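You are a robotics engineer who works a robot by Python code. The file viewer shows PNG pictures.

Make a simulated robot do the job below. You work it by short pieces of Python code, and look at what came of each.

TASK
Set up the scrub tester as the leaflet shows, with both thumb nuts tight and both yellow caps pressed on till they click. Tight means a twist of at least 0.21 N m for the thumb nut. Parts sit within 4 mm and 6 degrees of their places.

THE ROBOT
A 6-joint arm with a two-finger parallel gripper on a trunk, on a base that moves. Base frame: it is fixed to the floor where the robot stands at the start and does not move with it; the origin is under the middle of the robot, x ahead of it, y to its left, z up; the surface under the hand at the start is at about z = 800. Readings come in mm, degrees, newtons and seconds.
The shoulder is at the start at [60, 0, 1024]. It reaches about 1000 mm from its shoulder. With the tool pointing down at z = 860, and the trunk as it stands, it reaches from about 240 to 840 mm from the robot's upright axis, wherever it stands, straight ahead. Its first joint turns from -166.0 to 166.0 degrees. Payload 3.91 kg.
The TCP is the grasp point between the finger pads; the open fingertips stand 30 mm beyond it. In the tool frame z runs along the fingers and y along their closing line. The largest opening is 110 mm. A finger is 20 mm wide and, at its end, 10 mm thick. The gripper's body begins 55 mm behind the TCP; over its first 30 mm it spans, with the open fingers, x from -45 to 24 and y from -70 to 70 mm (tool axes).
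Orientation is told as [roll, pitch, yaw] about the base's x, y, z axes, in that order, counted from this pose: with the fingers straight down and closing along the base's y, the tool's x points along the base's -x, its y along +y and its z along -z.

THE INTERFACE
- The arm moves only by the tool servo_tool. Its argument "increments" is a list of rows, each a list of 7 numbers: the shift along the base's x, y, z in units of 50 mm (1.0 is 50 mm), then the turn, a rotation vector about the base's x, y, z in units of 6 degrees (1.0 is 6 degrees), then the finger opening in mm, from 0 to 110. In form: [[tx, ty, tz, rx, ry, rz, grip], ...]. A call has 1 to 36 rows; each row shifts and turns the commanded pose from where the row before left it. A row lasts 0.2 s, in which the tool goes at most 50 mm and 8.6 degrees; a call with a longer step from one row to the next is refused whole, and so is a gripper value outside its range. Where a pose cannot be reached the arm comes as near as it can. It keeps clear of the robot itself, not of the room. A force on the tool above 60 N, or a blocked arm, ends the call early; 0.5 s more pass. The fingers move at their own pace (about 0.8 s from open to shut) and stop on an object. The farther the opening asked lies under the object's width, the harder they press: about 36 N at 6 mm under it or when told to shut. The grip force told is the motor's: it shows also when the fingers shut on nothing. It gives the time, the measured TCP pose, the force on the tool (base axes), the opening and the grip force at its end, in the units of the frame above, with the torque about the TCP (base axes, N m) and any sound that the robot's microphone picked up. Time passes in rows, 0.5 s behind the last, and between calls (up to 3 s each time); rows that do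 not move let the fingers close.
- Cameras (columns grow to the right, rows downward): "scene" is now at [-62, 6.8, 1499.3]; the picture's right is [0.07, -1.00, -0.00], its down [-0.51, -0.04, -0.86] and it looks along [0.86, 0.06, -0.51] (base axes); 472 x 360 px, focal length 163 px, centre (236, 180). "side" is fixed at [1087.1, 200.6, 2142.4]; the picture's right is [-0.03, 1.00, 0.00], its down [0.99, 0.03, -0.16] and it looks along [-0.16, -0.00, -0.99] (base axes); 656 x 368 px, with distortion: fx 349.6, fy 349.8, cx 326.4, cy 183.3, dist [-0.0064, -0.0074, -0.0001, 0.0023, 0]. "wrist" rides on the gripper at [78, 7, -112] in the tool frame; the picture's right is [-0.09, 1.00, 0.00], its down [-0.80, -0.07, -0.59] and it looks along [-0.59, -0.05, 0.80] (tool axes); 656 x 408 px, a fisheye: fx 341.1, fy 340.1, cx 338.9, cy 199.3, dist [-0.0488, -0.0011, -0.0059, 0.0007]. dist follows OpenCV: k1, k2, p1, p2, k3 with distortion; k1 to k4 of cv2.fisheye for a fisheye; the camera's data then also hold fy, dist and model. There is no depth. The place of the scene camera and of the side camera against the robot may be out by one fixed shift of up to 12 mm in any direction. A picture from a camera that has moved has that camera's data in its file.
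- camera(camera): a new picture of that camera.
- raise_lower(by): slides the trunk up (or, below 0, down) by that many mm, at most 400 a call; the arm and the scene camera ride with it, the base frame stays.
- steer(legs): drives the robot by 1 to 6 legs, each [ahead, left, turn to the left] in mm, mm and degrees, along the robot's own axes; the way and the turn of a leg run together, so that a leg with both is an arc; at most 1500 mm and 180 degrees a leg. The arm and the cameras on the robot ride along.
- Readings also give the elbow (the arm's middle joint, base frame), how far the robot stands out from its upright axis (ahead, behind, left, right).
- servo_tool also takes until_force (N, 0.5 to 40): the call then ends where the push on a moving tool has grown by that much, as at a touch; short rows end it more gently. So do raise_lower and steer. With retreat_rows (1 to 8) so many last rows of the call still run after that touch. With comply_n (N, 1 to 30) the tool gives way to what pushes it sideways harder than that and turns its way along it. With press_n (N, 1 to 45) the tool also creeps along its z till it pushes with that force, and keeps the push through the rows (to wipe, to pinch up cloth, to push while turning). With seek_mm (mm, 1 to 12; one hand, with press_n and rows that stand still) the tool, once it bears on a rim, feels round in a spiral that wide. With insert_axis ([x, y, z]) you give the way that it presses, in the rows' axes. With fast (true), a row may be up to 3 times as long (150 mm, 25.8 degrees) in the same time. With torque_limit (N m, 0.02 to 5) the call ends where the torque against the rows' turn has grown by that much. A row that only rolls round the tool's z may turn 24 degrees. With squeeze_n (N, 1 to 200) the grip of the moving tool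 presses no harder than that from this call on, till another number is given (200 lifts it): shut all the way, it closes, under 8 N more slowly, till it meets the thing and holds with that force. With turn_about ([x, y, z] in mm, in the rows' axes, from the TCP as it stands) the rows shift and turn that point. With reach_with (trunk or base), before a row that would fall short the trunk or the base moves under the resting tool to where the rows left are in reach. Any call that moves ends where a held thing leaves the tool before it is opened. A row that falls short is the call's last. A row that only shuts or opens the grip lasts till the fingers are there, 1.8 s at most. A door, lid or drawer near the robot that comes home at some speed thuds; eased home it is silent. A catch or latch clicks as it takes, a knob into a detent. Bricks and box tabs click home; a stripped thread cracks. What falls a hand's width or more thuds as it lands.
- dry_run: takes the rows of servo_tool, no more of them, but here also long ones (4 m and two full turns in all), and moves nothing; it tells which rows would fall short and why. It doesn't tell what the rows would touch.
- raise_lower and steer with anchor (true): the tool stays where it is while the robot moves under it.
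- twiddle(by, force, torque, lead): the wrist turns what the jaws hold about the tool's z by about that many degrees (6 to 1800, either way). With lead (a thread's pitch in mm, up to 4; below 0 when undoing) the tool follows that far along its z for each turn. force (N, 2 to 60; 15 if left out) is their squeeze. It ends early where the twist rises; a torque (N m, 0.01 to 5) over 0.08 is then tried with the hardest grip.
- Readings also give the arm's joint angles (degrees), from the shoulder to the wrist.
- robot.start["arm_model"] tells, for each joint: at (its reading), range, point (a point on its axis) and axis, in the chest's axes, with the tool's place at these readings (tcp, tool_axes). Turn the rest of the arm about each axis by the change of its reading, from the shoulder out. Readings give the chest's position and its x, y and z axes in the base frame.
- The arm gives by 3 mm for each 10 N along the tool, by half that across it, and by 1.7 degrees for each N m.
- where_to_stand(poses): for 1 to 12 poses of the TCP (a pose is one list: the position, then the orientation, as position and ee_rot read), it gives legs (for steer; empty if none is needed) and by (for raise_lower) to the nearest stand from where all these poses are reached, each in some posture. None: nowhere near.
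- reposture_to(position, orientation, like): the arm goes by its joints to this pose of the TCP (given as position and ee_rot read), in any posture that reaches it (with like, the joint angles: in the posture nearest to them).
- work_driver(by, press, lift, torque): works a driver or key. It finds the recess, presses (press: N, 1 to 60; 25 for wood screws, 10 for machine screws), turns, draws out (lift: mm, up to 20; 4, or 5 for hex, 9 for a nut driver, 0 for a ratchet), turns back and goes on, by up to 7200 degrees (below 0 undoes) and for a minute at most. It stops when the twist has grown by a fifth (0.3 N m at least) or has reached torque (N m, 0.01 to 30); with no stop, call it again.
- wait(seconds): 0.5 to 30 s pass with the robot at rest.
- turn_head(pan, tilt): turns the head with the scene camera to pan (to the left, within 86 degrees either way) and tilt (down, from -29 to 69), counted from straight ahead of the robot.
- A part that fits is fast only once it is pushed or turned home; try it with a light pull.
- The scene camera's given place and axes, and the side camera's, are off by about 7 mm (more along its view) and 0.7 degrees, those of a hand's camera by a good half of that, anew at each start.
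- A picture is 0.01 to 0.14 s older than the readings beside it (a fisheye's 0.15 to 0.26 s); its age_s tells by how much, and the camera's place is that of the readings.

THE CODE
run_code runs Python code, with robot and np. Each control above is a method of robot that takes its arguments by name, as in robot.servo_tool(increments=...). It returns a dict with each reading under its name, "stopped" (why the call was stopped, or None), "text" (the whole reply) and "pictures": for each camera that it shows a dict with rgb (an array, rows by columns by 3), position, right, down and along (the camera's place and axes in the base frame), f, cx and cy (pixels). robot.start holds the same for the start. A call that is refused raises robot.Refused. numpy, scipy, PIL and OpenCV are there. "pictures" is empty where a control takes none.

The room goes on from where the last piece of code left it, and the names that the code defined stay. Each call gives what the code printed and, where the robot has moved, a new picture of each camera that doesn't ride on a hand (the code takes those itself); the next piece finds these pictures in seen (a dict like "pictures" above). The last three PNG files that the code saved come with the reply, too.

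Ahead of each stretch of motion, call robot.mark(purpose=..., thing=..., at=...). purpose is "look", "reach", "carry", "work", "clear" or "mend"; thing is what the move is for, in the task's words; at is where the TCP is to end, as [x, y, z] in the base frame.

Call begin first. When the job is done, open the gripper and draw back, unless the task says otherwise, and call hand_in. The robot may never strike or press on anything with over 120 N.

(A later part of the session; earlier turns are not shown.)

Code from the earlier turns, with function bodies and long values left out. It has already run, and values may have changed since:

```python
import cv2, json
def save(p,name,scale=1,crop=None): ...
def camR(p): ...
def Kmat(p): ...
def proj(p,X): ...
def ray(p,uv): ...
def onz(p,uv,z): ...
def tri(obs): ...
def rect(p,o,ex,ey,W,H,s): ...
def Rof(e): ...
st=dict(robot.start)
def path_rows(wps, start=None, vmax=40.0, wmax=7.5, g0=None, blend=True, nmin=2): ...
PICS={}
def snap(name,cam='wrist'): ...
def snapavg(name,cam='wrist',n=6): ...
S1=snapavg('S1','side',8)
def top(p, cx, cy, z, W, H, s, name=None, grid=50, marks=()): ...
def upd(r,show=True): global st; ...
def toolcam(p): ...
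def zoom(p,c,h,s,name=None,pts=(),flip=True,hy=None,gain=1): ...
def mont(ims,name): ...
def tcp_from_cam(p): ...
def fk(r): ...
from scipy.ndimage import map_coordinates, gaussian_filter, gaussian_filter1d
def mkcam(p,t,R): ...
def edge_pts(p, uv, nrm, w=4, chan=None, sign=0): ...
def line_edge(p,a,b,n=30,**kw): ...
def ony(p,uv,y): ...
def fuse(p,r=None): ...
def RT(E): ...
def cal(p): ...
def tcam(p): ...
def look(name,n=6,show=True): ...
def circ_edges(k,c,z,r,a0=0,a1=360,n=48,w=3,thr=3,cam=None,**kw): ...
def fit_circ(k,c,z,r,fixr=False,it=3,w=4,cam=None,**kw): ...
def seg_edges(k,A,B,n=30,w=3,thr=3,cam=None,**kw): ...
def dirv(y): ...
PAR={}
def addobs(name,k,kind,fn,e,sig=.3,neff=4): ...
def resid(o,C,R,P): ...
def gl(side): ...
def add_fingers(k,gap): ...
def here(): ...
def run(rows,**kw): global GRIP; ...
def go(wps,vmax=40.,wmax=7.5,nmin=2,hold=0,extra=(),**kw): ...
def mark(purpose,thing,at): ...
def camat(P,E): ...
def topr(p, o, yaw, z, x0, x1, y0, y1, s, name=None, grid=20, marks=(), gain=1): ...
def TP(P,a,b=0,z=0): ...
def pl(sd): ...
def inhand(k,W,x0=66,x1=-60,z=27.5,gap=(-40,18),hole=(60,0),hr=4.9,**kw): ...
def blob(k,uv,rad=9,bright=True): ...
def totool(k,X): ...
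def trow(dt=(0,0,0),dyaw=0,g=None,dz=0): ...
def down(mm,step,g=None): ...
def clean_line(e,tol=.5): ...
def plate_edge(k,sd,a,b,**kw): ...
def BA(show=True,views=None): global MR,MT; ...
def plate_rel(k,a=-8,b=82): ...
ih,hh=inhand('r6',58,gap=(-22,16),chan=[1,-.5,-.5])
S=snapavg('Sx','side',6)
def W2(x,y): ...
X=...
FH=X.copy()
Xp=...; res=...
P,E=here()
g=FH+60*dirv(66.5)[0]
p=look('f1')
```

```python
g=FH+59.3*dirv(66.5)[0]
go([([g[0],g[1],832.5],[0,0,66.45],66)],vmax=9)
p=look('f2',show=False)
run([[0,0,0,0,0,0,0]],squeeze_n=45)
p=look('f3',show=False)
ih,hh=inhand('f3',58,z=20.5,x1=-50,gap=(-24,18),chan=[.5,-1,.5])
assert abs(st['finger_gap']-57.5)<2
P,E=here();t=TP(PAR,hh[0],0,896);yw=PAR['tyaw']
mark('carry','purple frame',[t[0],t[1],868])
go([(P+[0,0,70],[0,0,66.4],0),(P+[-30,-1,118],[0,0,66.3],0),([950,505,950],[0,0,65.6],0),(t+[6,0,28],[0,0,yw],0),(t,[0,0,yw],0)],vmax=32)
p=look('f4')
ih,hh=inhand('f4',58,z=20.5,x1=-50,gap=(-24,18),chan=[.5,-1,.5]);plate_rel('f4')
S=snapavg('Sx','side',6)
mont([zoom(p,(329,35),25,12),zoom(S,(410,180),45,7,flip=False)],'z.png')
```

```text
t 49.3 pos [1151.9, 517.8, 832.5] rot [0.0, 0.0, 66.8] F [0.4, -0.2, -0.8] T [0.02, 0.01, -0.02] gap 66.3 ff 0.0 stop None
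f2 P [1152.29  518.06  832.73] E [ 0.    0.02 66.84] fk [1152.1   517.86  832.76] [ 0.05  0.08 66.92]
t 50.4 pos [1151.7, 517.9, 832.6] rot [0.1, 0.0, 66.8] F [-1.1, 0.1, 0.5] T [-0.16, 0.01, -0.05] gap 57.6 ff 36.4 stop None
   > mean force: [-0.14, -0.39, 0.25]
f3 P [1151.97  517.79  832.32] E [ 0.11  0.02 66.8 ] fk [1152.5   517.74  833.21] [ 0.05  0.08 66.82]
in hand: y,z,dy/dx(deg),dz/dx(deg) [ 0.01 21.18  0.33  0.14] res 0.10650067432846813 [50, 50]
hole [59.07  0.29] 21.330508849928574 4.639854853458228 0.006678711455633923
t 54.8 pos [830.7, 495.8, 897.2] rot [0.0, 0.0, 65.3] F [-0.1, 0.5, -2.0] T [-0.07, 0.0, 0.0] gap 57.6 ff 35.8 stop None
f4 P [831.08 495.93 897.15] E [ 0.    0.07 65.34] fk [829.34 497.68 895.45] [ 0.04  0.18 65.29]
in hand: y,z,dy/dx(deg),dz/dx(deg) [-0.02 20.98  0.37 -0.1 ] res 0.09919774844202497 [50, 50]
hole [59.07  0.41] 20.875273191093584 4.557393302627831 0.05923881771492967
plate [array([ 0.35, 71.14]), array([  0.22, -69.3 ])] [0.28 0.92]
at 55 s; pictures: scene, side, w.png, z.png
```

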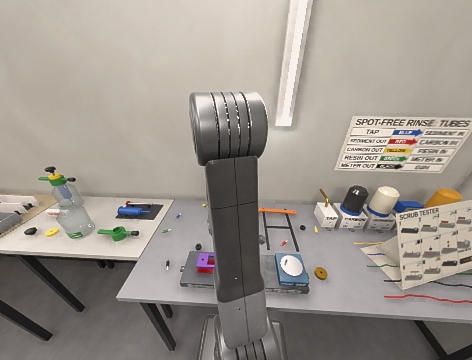

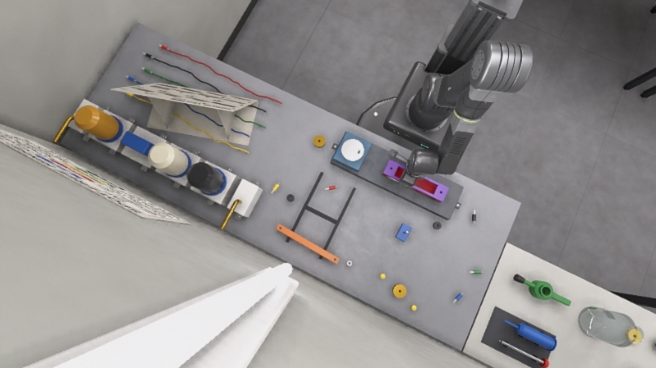

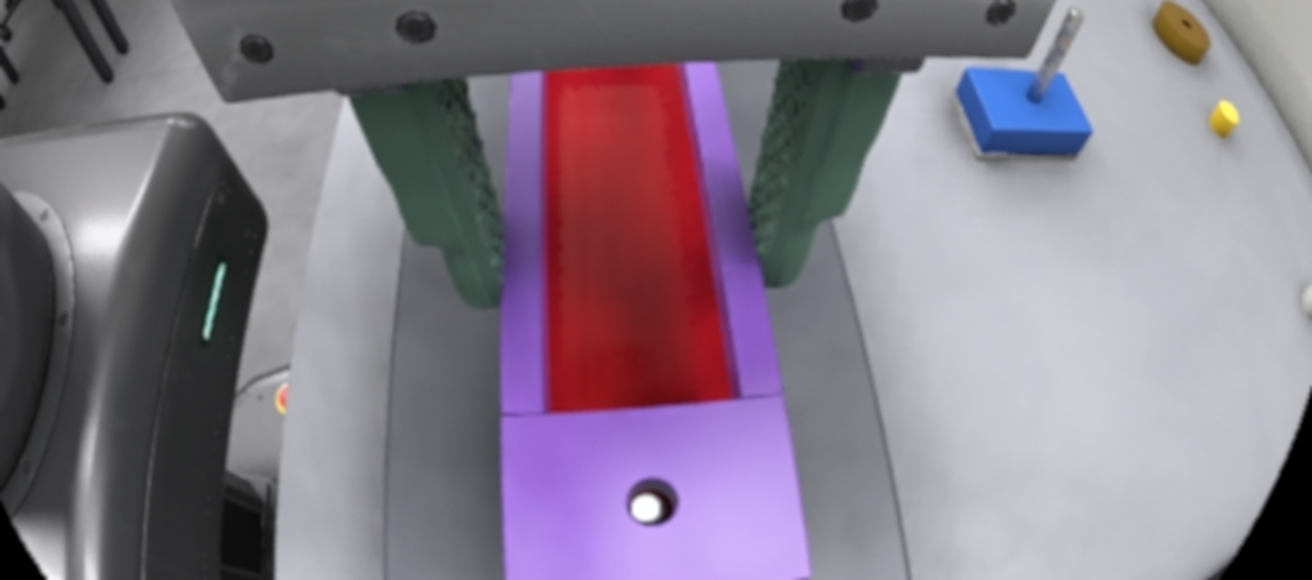

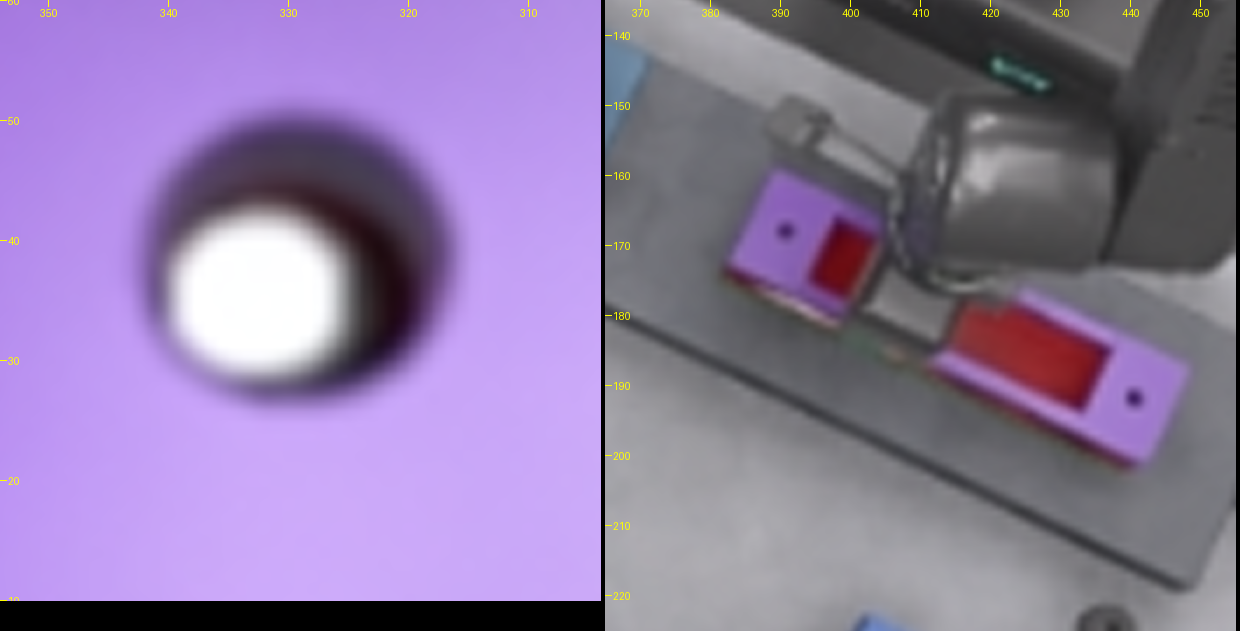

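```python
uv=blob('f4',(332.5,35.5),8);print(onz(tcam('f4'),uv,38))
run([trow((-1.0,.3,0),0.05,dz=-2.0),trow(dz=-2)])
p=look('f5',show=False)
uv=blob('f5',(331,35),9);s_=onz(tcam('f5'),uv,p['P'][2]-PAR['tsz']);print(s_,s_-hh);pr=plate_rel('f5')
off=(s_-hh)[:2]
if np.linalg.norm(off)<1.6:
    run([trow((*(off*.7),0),dz=-.5)]+down(9,1.5),until_force=7)
    p=look('f6')
    ih,_=inhand('f6',58,z=20.5,x1=-50,gap=(-24,18),chan=[.5,-1,.5]);plate_rel('f6')
S=snapavg('Sx','side',6)
mont([zoom(p,(329,35),25,12),zoom(S,(410,180),45,7,flip=False)],'z.png')
```

```text
[57.55  1.18 38.  ]
t 55.5 pos [831.6, 497.5, 892.8] rot [-0.2, 0.1, 65.0] F [-0.1, -0.1, -2.4] T [-0.09, 0.02, 0.02] gap 57.6 ff 36.1 stop None
f5 P [831.05 497.7  892.89] E [-0.22  0.1  64.96] fk [829.95 498.87 892.42] [-0.25  0.12 64.88]
[59.45  1.07 34.54] [ 0.37  0.65 13.66]
plate [array([-0.03, 70.38]), array([ -0.17, -67.53])] [-0.1   1.42]
t 57.2 pos [831.5, 499.1, 883.0] rot [-0.2, 0.0, 65.2] F [-1.3, 0.6, -2.2] T [-0.02, 0.02, 0.15] gap 57.6 ff 35.8 stop None
f6 P [831.17 499.51 882.77] E [-0.16  0.03 65.22] fk [830.05 499.53 882.14] [-0.23  0.07 65.2 ]
in hand: y,z,dy/dx(deg),dz/dx(deg) [-0.01 20.92  0.35 -0.04] res 0.09958143499573971 [50, 50]
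hole [59.12  0.32] 20.876330826583075 4.551652599365845 0.047580407587088924
plate [array([ 0.05, 69.11]), array([ -0.1 , -68.78])] [-0.03  0.17]
at 57 s; pictures: scene, side, w.png, z.png
```

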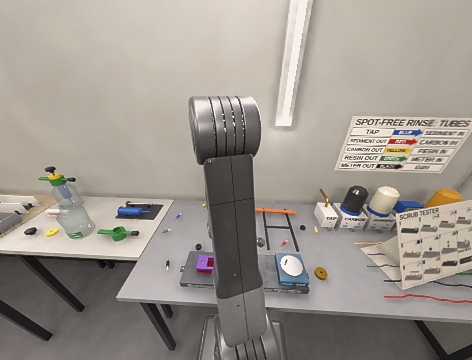

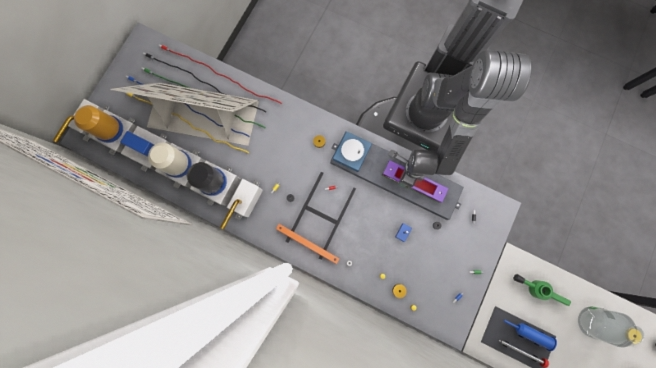

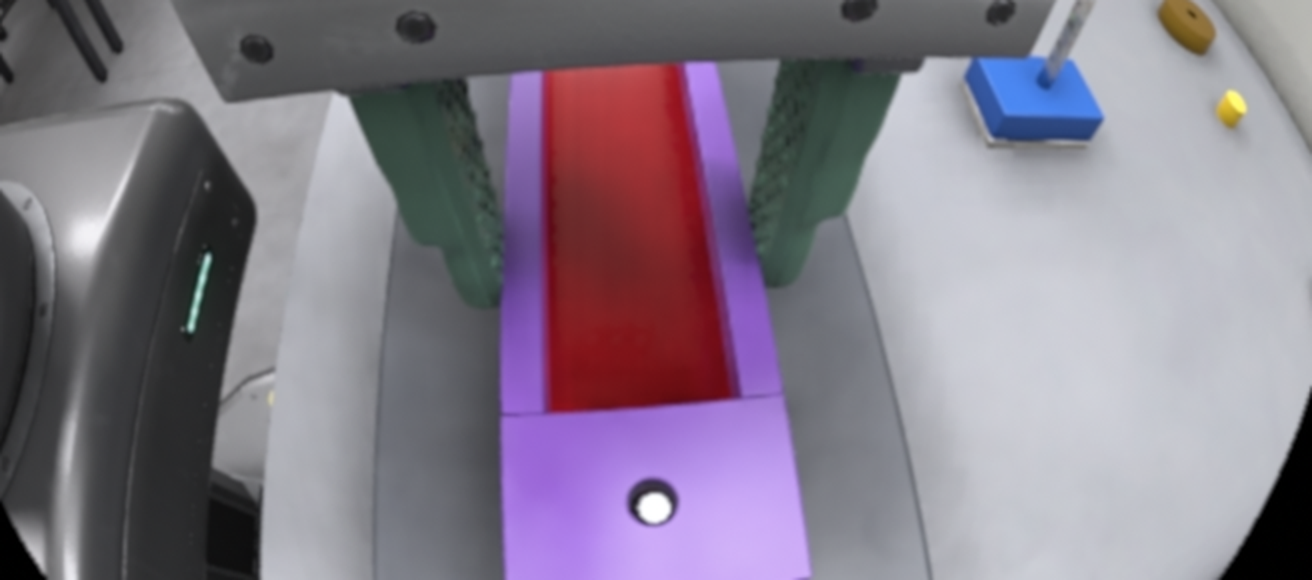

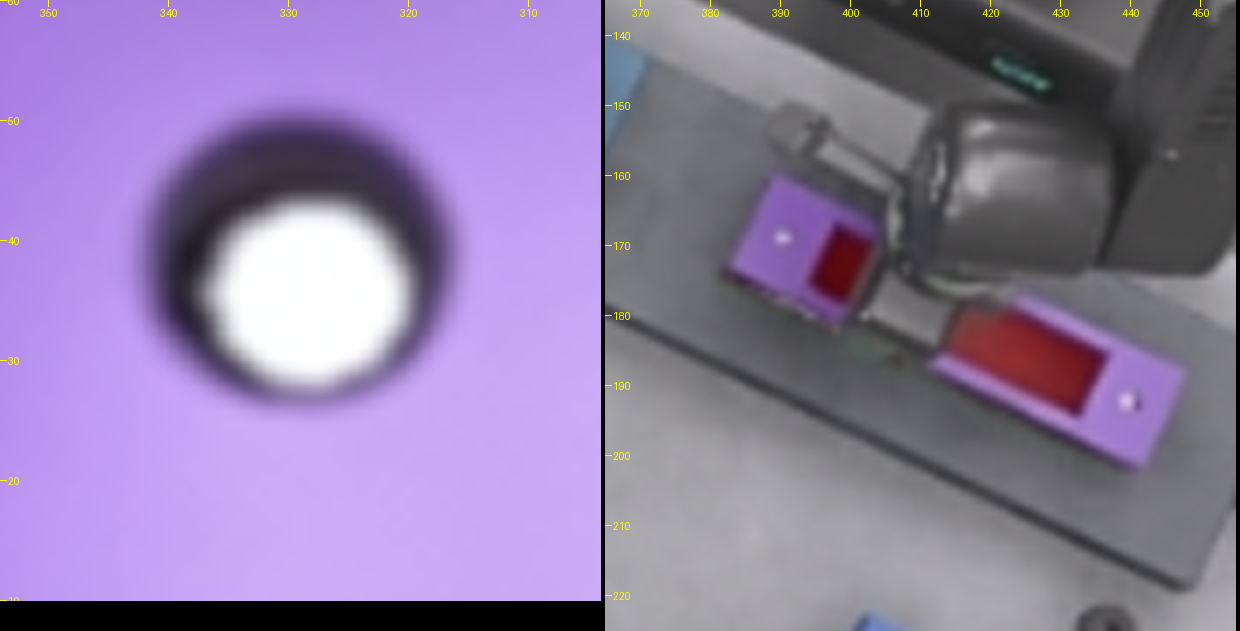

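```python
run([trow((0,0,0),.15,dz=-3)]+down(7,3.5)+down(8,1.2),until_force=7)
p=look('f7')
ih,_=inhand('f7',58,z=20.5,x1=-50,gap=(-24,18),chan=[.5,-1,.5])
SC=mkcam(S1,S1['position']+[-6.5,9.5,0],camR(S1))
def S4(x,y): return (240+(x+.5)/4-.5,80+(y+.5)/4-.5)
N2,res=tri([(cal('f1'),W2(111,186)),(SC,S4(791,581))]);print(N2,res)
N1,res=tri([(cal('g4'),W2(1165,278)),(SC,S4(200,470))]);print(N1,res)
mont([zoom(PICS[k],proj(cal(k),N),24,8,gain=1.8) for k,N in [('f1',N2),('f3',N2),('g4',N1)]],'z.png')
```

```text
t 59.4 pos [830.0, 497.7, 870.1] rot [-0.2, 0.0, 65.1] F [-0.8, -0.1, -0.6] T [-0.16, 0.17, 0.03] gap 57.6 ff 35.4 stop stopped in row 9: the force on the tool changed by as much as was asked; the commanded pose now lies on the row's line, as far along as the tool got
   > stopped in row 9: the force on the tool changed by as much as was asked; the commanded pose now lies on the row's line, as far along as the tool got
f7 P [829.84 497.85 870.08] E [-0.17  0.06 65.11] fk [828.93 499.03 869.96] [-0.15  0.13 65.09]
in hand: y,z,dy/dx(deg),dz/dx(deg) [-0.01 20.78  0.33  0.07] res 0.07807015584244935 [50, 50]
hole [58.82  0.28] 20.860177925626893 4.8042263848771976 0.07906825452567778
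[1007.58  626.    816.51] [array([-0.2,  0.3]), array([-0. , -0.1])]
[917.61  65.87 815.79] [array([-0.5, -0.5]), array([0.2, 0.2])]
at 59 s; pictures: scene, side, w.png, z.png
```

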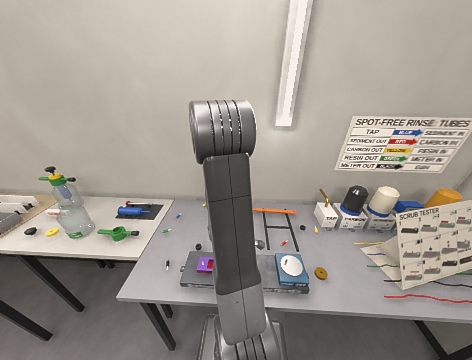

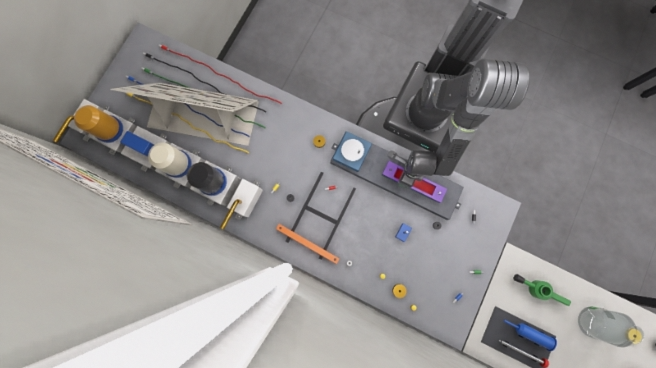

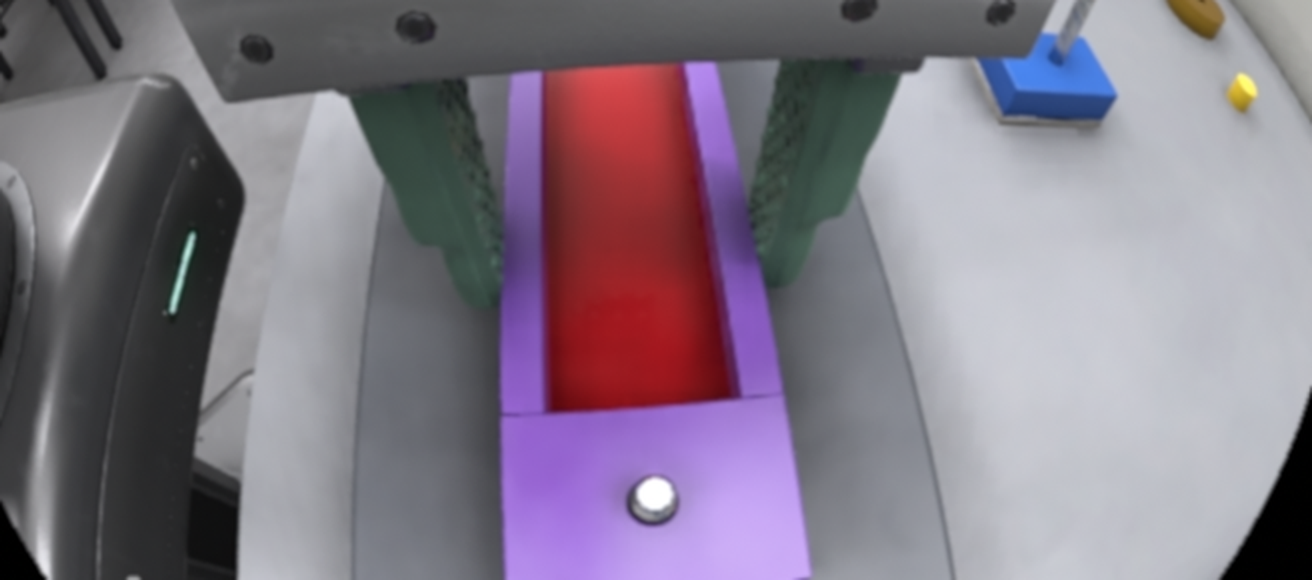

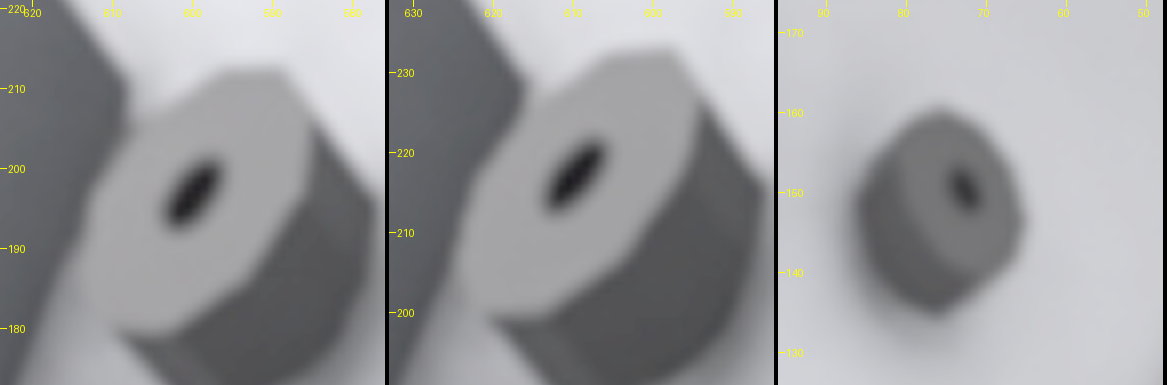

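```python
mont([topr(cal(k),N,0,816,-30,30,-30,30,7,grid=10,gain=1.8) for k,N in [('f1',N2),('f3',N2),('g4',N1)]],'z.png')
d,n=dirv(PAR['tyaw']);v=N2-TP(PAR,0);print(v@d,v@n)
```

```text
249.88835520508044 -106.72492650483161
at 59 s; pictures: z.png
```

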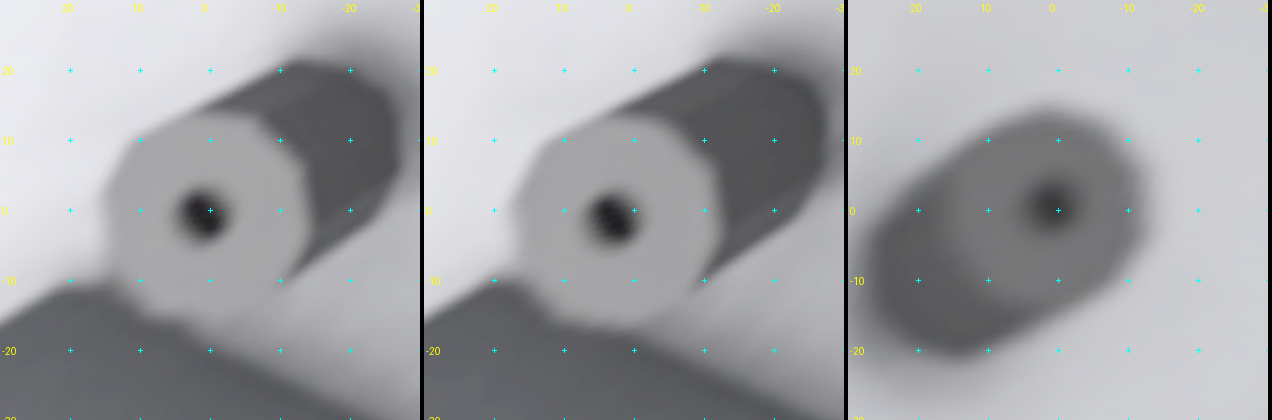

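```python
P,E=here()
mark('clear','purple frame',P+[0,0,40])
run([[0,0,0,0,0,0,68],[0,0,0,0,0,0,68]])
g=np.array([1009,624.5,0])
mark('reach','thumb nut',[g[0],g[1],833])
go([(P+[2,1,42],[0,0,63],68),([g[0]-50,g[1]-35,920],[0,0,-8],48),([g[0],g[1],890],[0,0,-26],44),([g[0],g[1],858],[0,0,-26],44)])
p=look('n1')
topr(cal(p),g,-26,814.5,-50,40,-45,45,8,'z.png',grid=10,gain=1.5)
```

```text
t 60.8 pos [830.5, 497.7, 869.8] rot [-0.1, 0.0, 65.1] F [-0.8, 0.1, 0.3] T [-0.02, -0.02, 0.04] gap 68.6 ff 0.0 stop None
   > mean force: [-0.1, 0.13, -0.04]
t 65.0 pos [1008.3, 624.6, 860.1] rot [0.0, -0.2, -25.9] F [-0.1, 0.1, -0.1] T [0.01, 0.01, 0.03] gap 43.7 ff 0.1 stop None
n1 P [1008.85  624.3   859.8 ] E [  0.01  -0.21 -25.91] fk [1008.13  625.11  860.09] [ -0.06  -0.23 -25.92]
at 65 s; pictures: scene, side, w.png, z.png
```

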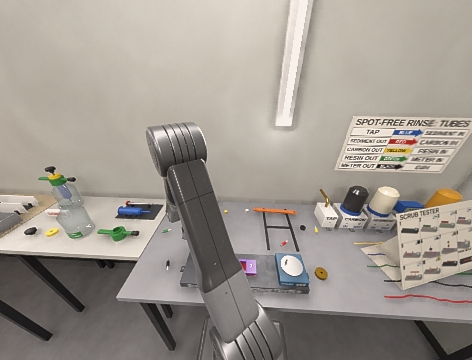

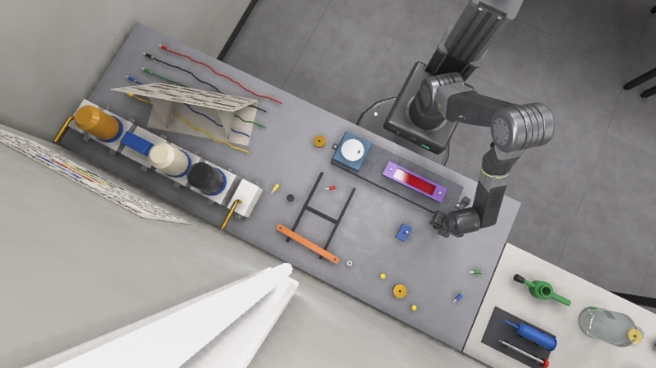

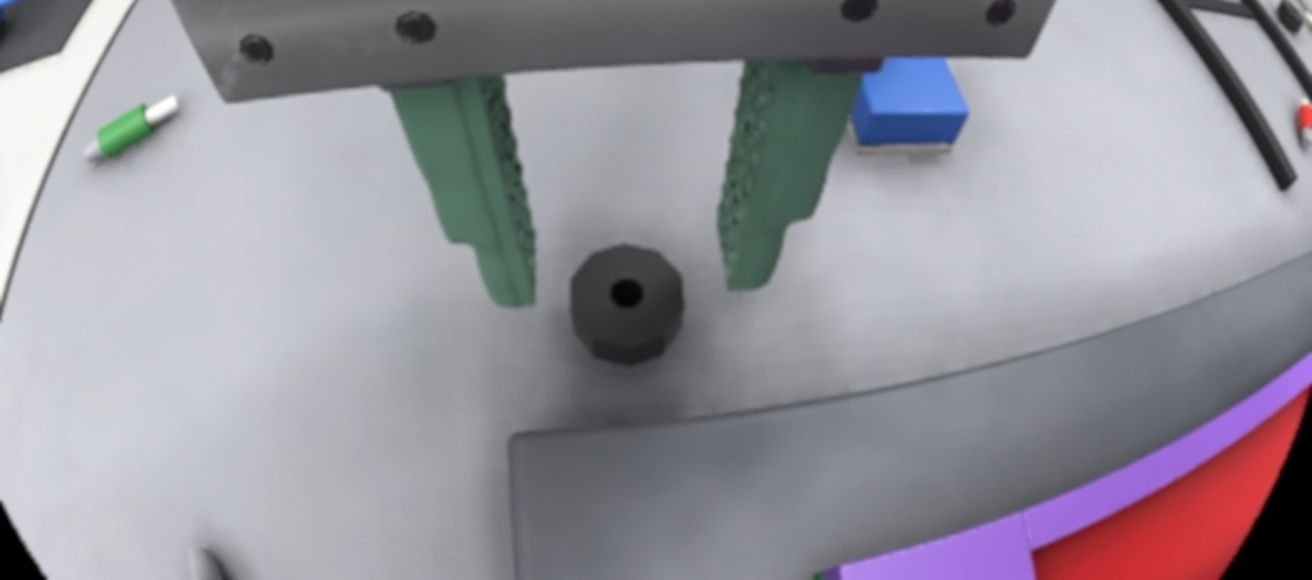

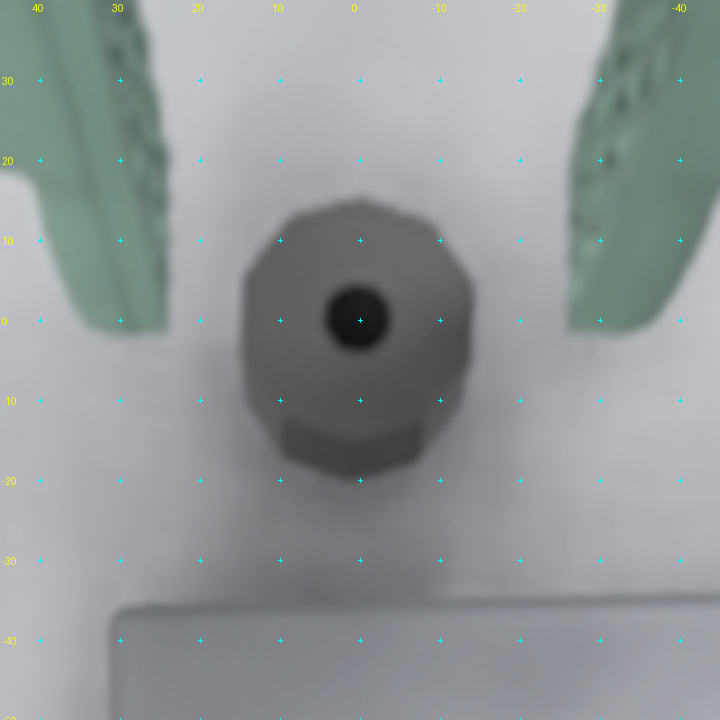

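```python
c,r_,e,m=fit_circ('n1',g,813.5,4.2,thr=1);print(c,r_,m)
go([([c[0],c[1],832.7],[0,0,-28],38)],vmax=10)
run([[0,0,0,0,0,0,0]],squeeze_n=30)
p=look('n2',show=False)
zt=p['P'][2]-813.5
c,r_,e,m=fit_circ('n2',[0,0],zt,4.2,cam=tcam('n2'),thr=1);print('in hand',c,zt,r_,m)
assert 26<st['finger_gap']<31
P,E=here();S2=TP(PAR,200,0,PAR['tsz']);t=S2+18*dirv(-28)[0]+[0,0,41]
mark('carry','thumb nut',S2+[0,0,31])
go([(P+[0,0,48],[0,0,-28],0),((P+t)/2*[1,1,0]+[15,0,912],[0,0,-28],0),(t+[8,0,8],[0,0,-28],0),(t,[0,0,-28],0)],vmax=28)
p=look('n3')
zoom(p,(340,140),60,7,'z.png',pts=proj(cal(p),S2),gain=1.3)
```

```text
[1009.88  624.39] 4.134628886220973 0.042248027033985114
t 66.5 pos [1010.8, 625.7, 832.9] rot [-0.2, 0.1, -27.7] F [-0.6, -0.5, 0.4] T [0.01, 0.0, -0.03] gap 38.0 ff 0.1 stop None
t 67.3 pos [1010.7, 626.2, 833.1] rot [-0.3, 0.0, -27.8] F [-0.3, 0.1, 1.7] T [0.02, 0.0, -0.02] gap 28.7 ff 28.1 stop None
   > mean force: [0.26, -0.06, 0.55]
n2 P [1010.84  626.16  832.72] E [ -0.35   0.04 -27.76] fk [1009.45  626.86  833.48] [ -0.35   0.03 -27.73]
in hand [-0.13 -0.31] 19.21864666701481 4.197780436153614 0.04319439397523528
t 69.2 pos [903.3, 613.4, 899.3] rot [0.1, 0.1, -28.3] F [0.0, 0.1, 0.0] T [0.01, 0.0, -0.04] gap 28.7 ff 28.3 stop None
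n3 P [903.42 613.33 898.95] E [  0.08   0.09 -28.33] fk [901.09 614.52 899.99] [  0.06   0.09 -28.22]
at 69 s; pictures: scene, side, w.png, z.png
```

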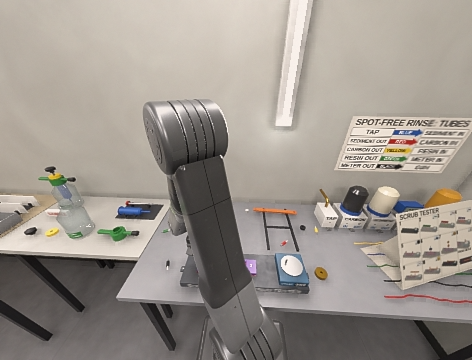

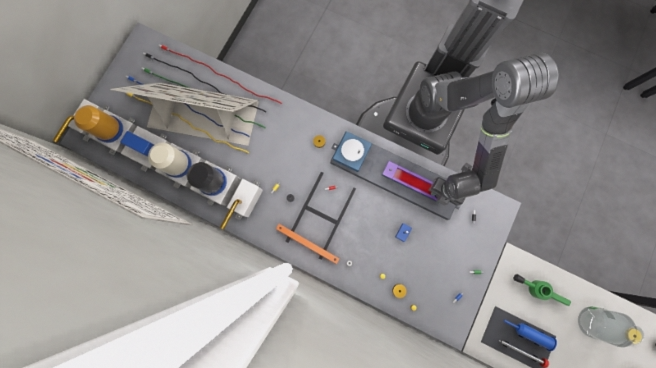

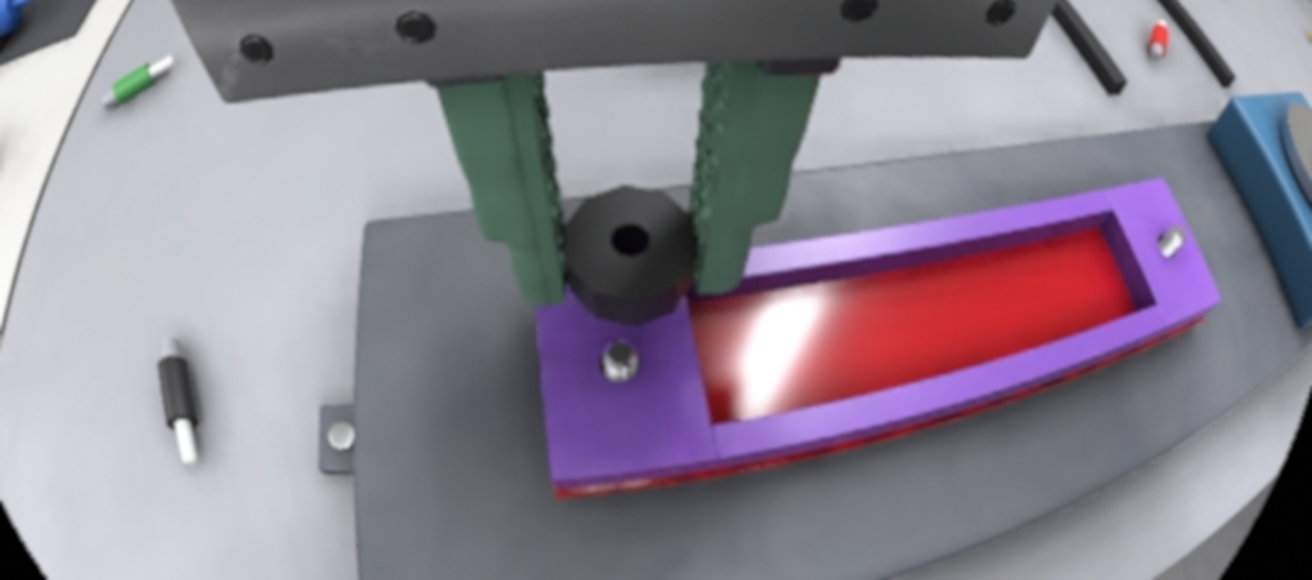

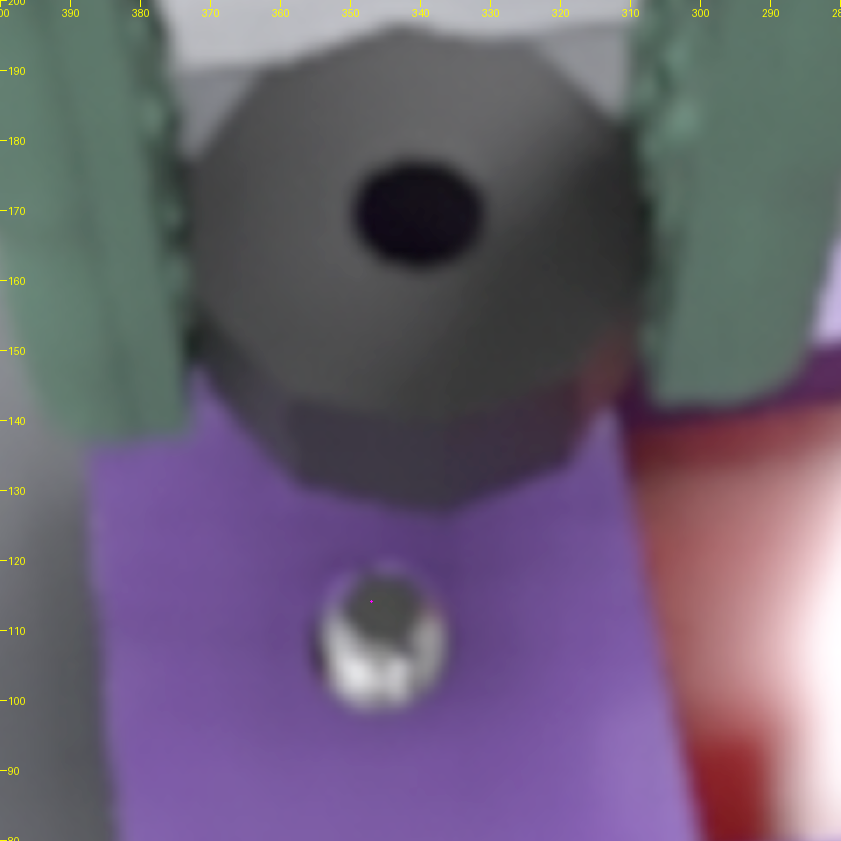

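```python
def reg(kA,kB,o,yaw,z,x0,x1,y0,y1,s=4,m=5):
    # shift (base xy) to add to kB's pose so that it agrees with kA on a flat patch
    d,n=dirv(yaw);o=np.array([o[0],o[1],z])
    f=lambda k,m:rect(cal(k),o+(x1+m)*d+(y1+m)*n,-n,-d,y1-y0+2*m,x1-x0+2*m,s).astype(np.float32)
    def gr(a):
        a=gaussian_filter(np.log(a+20),(1.5,1.5,0));return [np.gradient(a,axis=i).astype(np.float32) for i in (0,1)]
    A,B=gr(f(kA,0)),gr(f(kB,m));cc=sum(cv2.matchTemplate(b,a,cv2.TM_CCORR_NORMED) for a,b in zip(A,B))/2
    i,j=np.unravel_index(cc.argmax(),cc.shape)
    return (i/s-m)*d+(j/s-m)*n,cc.max()
S2m=onz(cal('n3'),(345.2,113.3),PAR['tsz']);print(S2m,S2)
c,r_,e,m=fit_circ('n3',[0,0],zt,4.2,cam=tcam('n3'),thr=1);print('in hand',c)
t=S2m-RT([0,0,-28])@np.r_[c,0];t[2]=894.5
go([(t,[0,0,-28],0)],vmax=8)
p=look('n4')
sh,q=reg('n3','n4',S2m,-25,848.5,-38,-8,-32,28);print(sh,q,'nut centre',p['P']+sh+RT(p['E'])@np.r_[c,33]-S2m)
zoom(p,(340,140),60,7,'z.png',pts=proj(cal(p),S2m-sh),gain=1.3)
```

```text
[889.01 625.19 858.36] [889.77 625.67 858.36]
in hand [-0.12 -0.33]
t 70.5 pos [889.2, 627.8, 894.2] rot [0.0, 0.1, -27.8] F [-0.6, 1.1, -0.3] T [0.0, -0.02, 0.0] gap 28.7 ff 28.0 stop None
n4 P [889.47 626.95 894.58] E [  0.03   0.07 -27.78] fk [888.49 627.4  895.47] [  0.     0.05 -27.85]
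[ 0.38 -1.56  0.  ] 0.5751697 nut centre [ 0.76 -0.11  3.22]
at 70 s; pictures: scene, side, w.png, z.png
```

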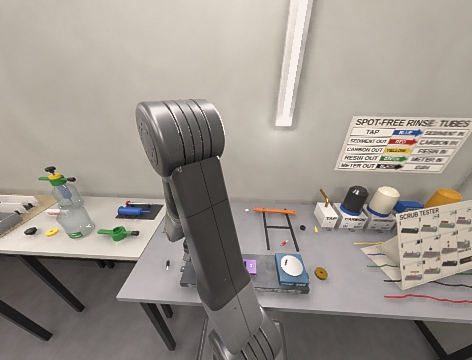

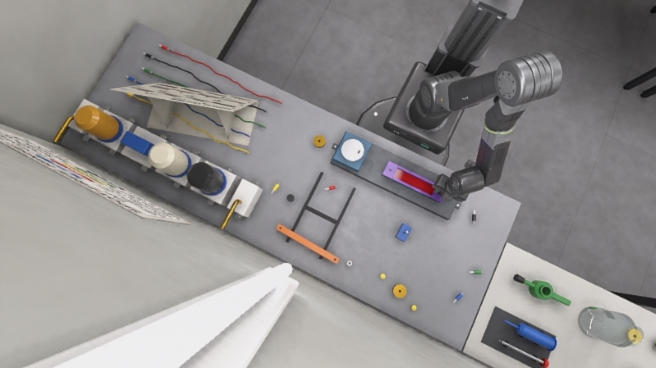

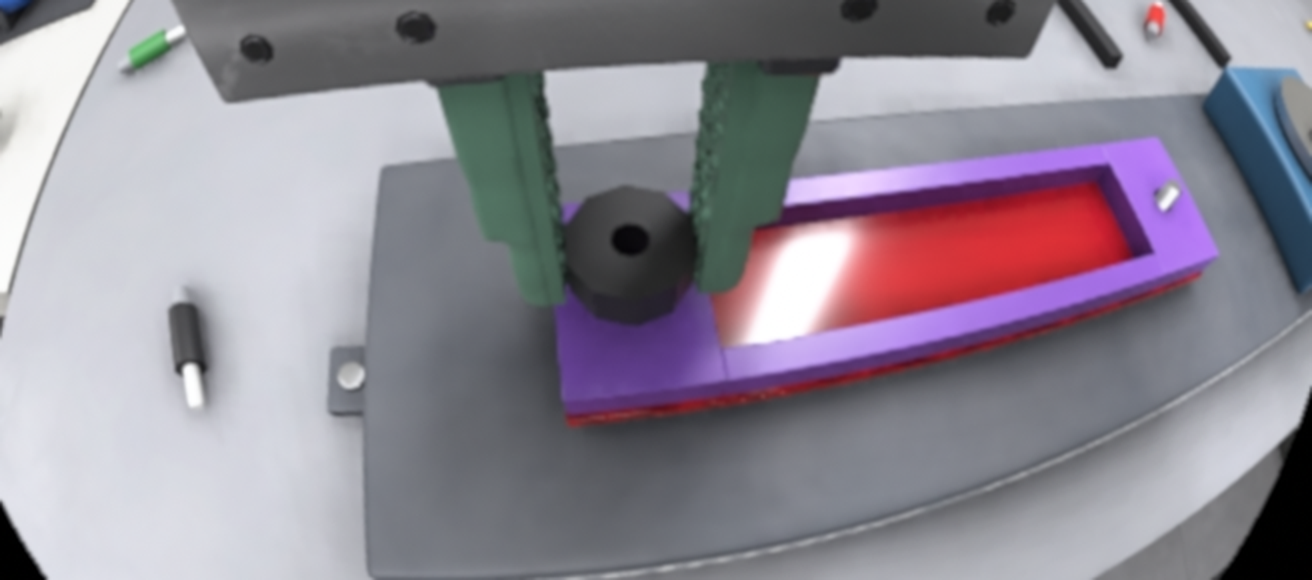

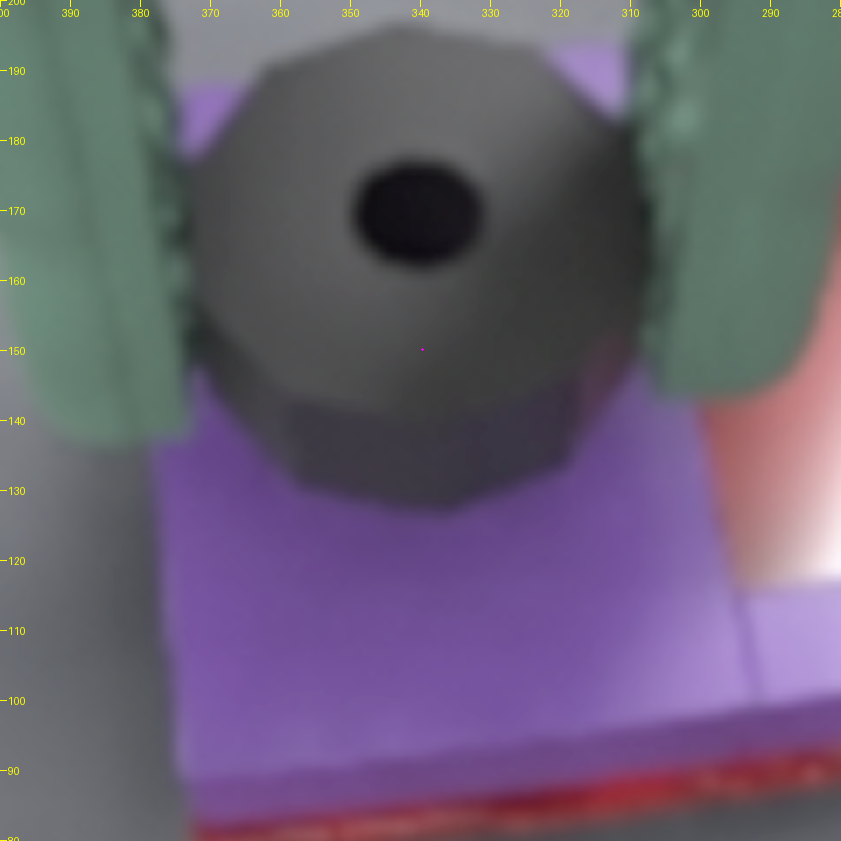

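```python
run([[-.6/50,0,-1/50,0,0,0,0]]+down(13,1),until_force=4)
p=look('n5')
sh,q=reg('n3','n5',S2m,-25,848.5,-38,-12,-32,28);print(sh,q,'nut centre',p['P']+sh+RT(p['E'])@np.r_[c,33]-S2m)
zoom(p,(340,140),60,7,'z.png',gain=1.3)
```

```text
t 71.9 pos [889.7, 626.9, 891.0] rot [0.0, 0.1, -27.8] F [1.4, 0.1, 2.0] T [0.02, 0.01, -0.01] gap 28.7 ff 28.3 stop stopped in row 5: the force on the tool changed by as much as was asked; the commanded pose now lies on the row's line, as far along as the tool got
   > stopped in row 5: the force on the tool changed by as much as was asked; the commanded pose now lies on the row's line, as far along as the tool got
n5 P [889.64 627.39 891.7 ] E [  0.     0.09 -27.81] fk [888.92 627.2  890.36] [ -0.1    0.07 -27.76]
[-0.32 -0.68  0.  ] 0.5127603 nut centre [0.21 1.2  0.34]
at 72 s; pictures: scene, side, w.png, z.png
```

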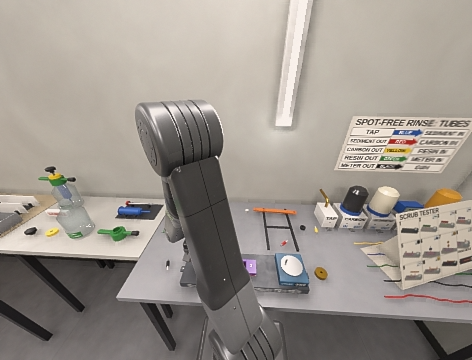

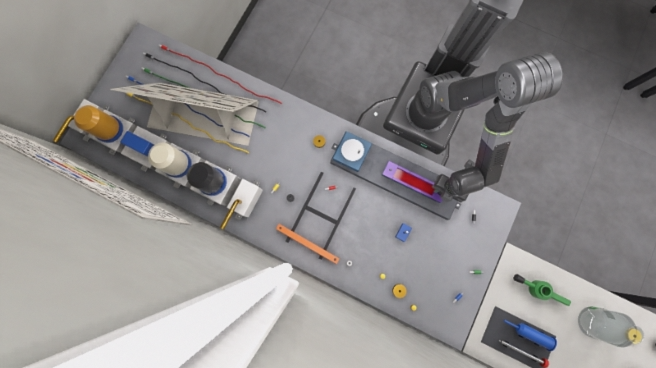

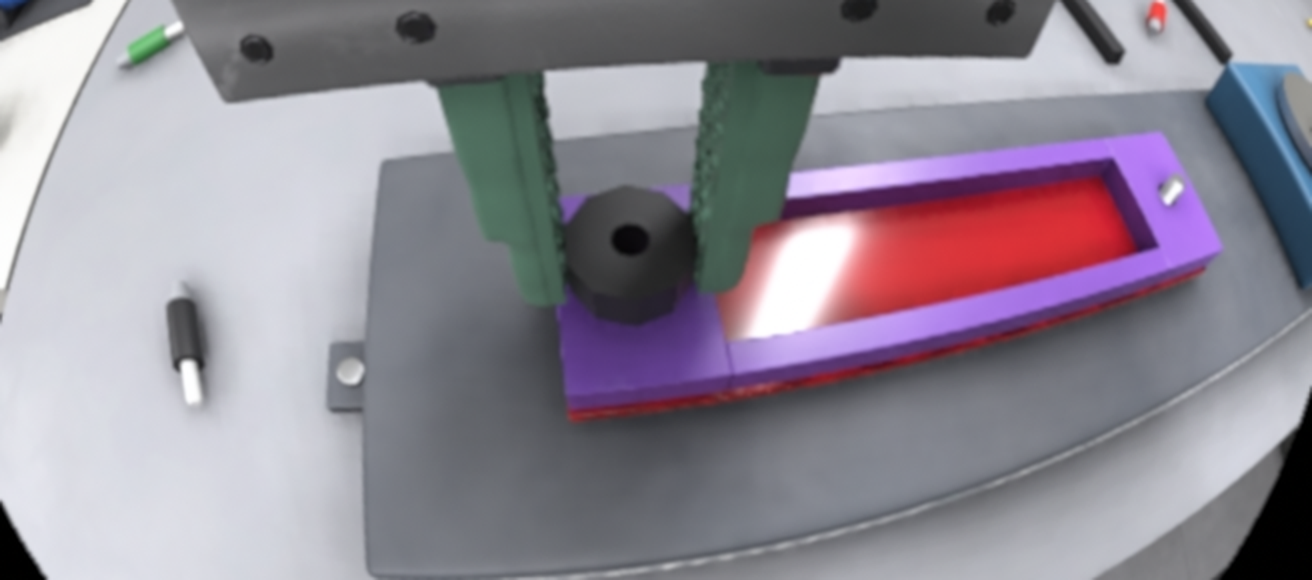

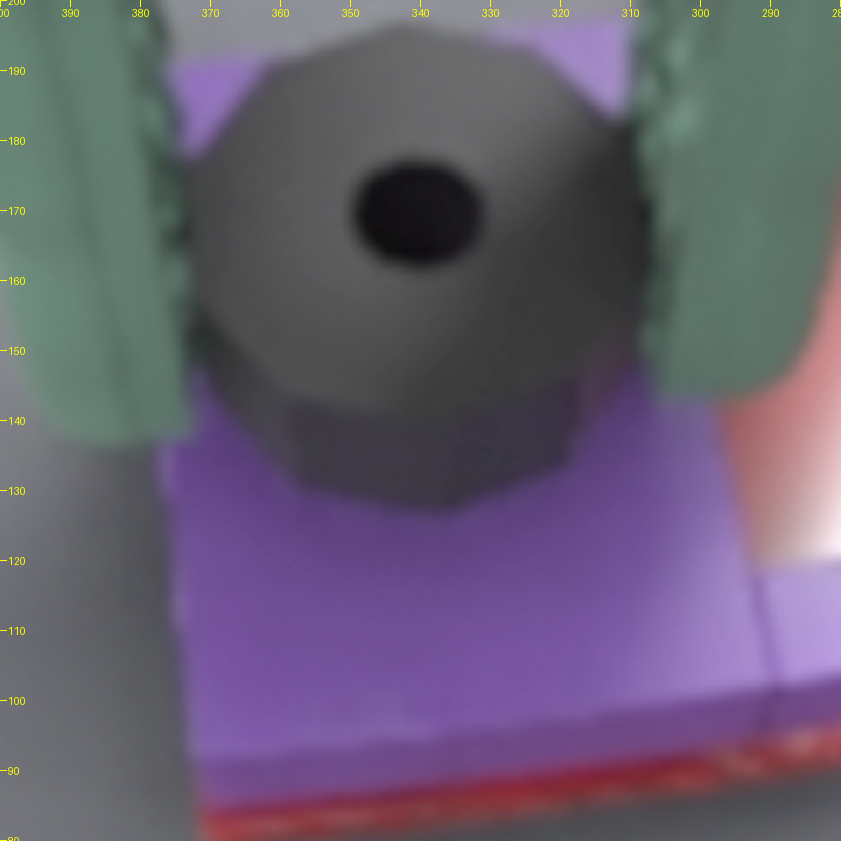

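```python
mark('work','thumb nut',S2m+[0,0,24])
run([[-.1/50,-.6/50,0,0,0,0,0],[-.1/50,-.5/50,0,0,0,0,0]]+[[0]*7]*3,press_n=5)
p=look('n6')
sh,q=reg('n3','n6',S2m,-25,848.5,-38,-12,-32,28);print(sh,q,'nut centre',p['P']+sh+RT(p['E'])@np.r_[c,33]-S2m,st['joint angles'])
print(fit_circ('n6',[0,0],zt,4.2,cam=tcam('n6'),thr=1)[:2])
```

```text
t 73.0 pos [889.4, 626.8, 892.0] rot [0.1, 0.1, -27.8] F [0.5, 1.6, 4.5] T [0.07, -0.02, 0.03] gap 28.7 ff 27.8 stop None
   > mean force: [-0.12, 1.91, 4.13]
n6 P [889.37 626.83 891.96] E [  0.1    0.07 -27.8 ] fk [889.21 626.79 890.81] [  0.11   0.01 -27.73]
[ 0.14 -0.89  0.  ] 0.5163026 nut centre [0.44 0.48 0.61] [-44.3, 28.4, 0.0, 118.5, 0.3, 33.0, 45.9]
(array([-0.16, -0.31]), np.float64(4.167513806668517))
at 73 s; pictures: scene, side, w.png
```

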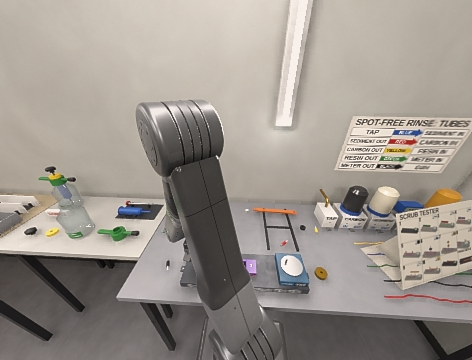

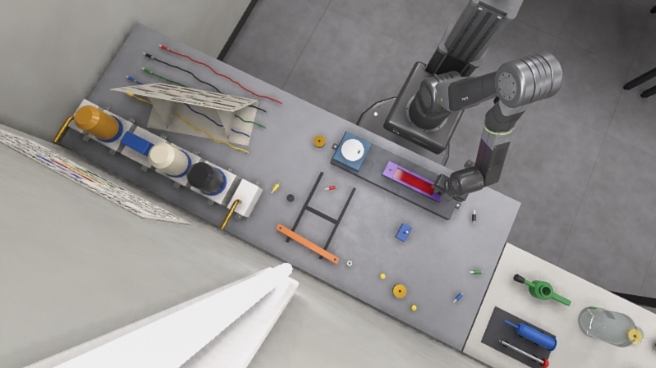

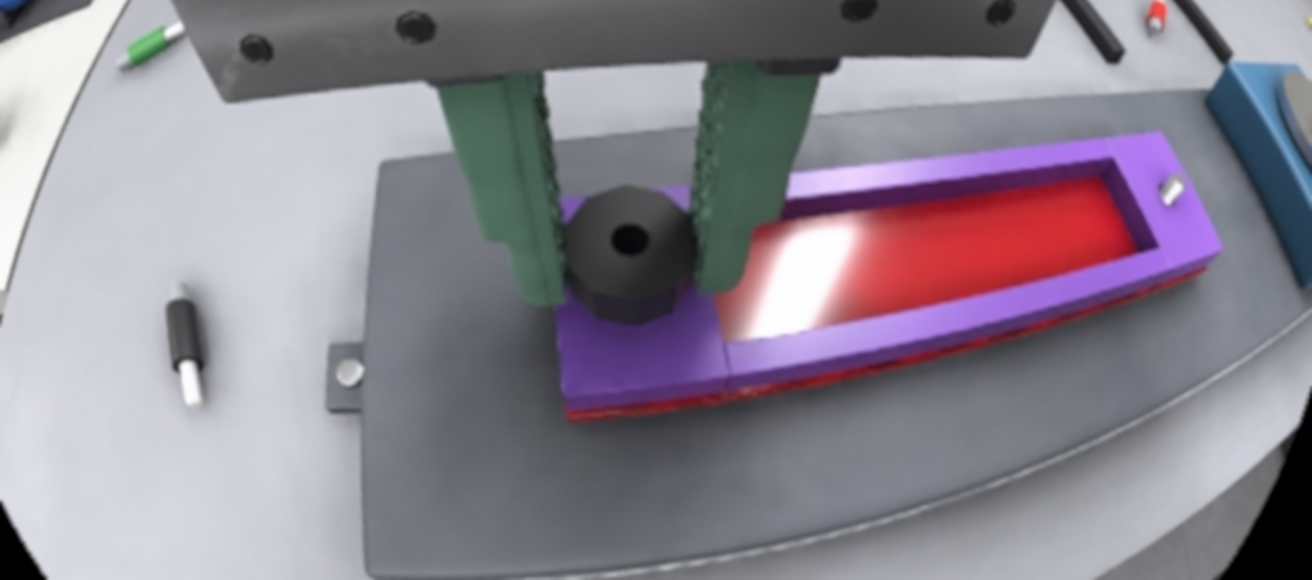

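```python
run([[0,0,0,0,0,-a/6,0] for a in (8,16,20,20,20,20,14)],press_n=5,torque_limit=0.15)
p=look('n7');print(st['joint angles'])
print(fit_circ('n7',[0,0],zt,4.2,cam=tcam('n7'),thr=1)[:2])
```

```text
t 74.8 pos [889.1, 626.3, 892.0] rot [0.0, -0.2, -145.7] F [-1.2, 0.6, 7.2] T [0.03, 0.03, 0.02] gap 28.7 ff 27.9 stop None
n7 P [888.66 625.83 891.66] E [   0.05   -0.18 -145.75] fk [889.25 626.49 890.59] [   0.1    -0.15 -145.69]
[-44.4, 28.5, 0.0, 118.5, -0.1, 33.1, 164.3]
(array([-0.19, -0.31]), np.float64(4.224287698734138))
at 75 s; pictures: scene, side, w.png
```

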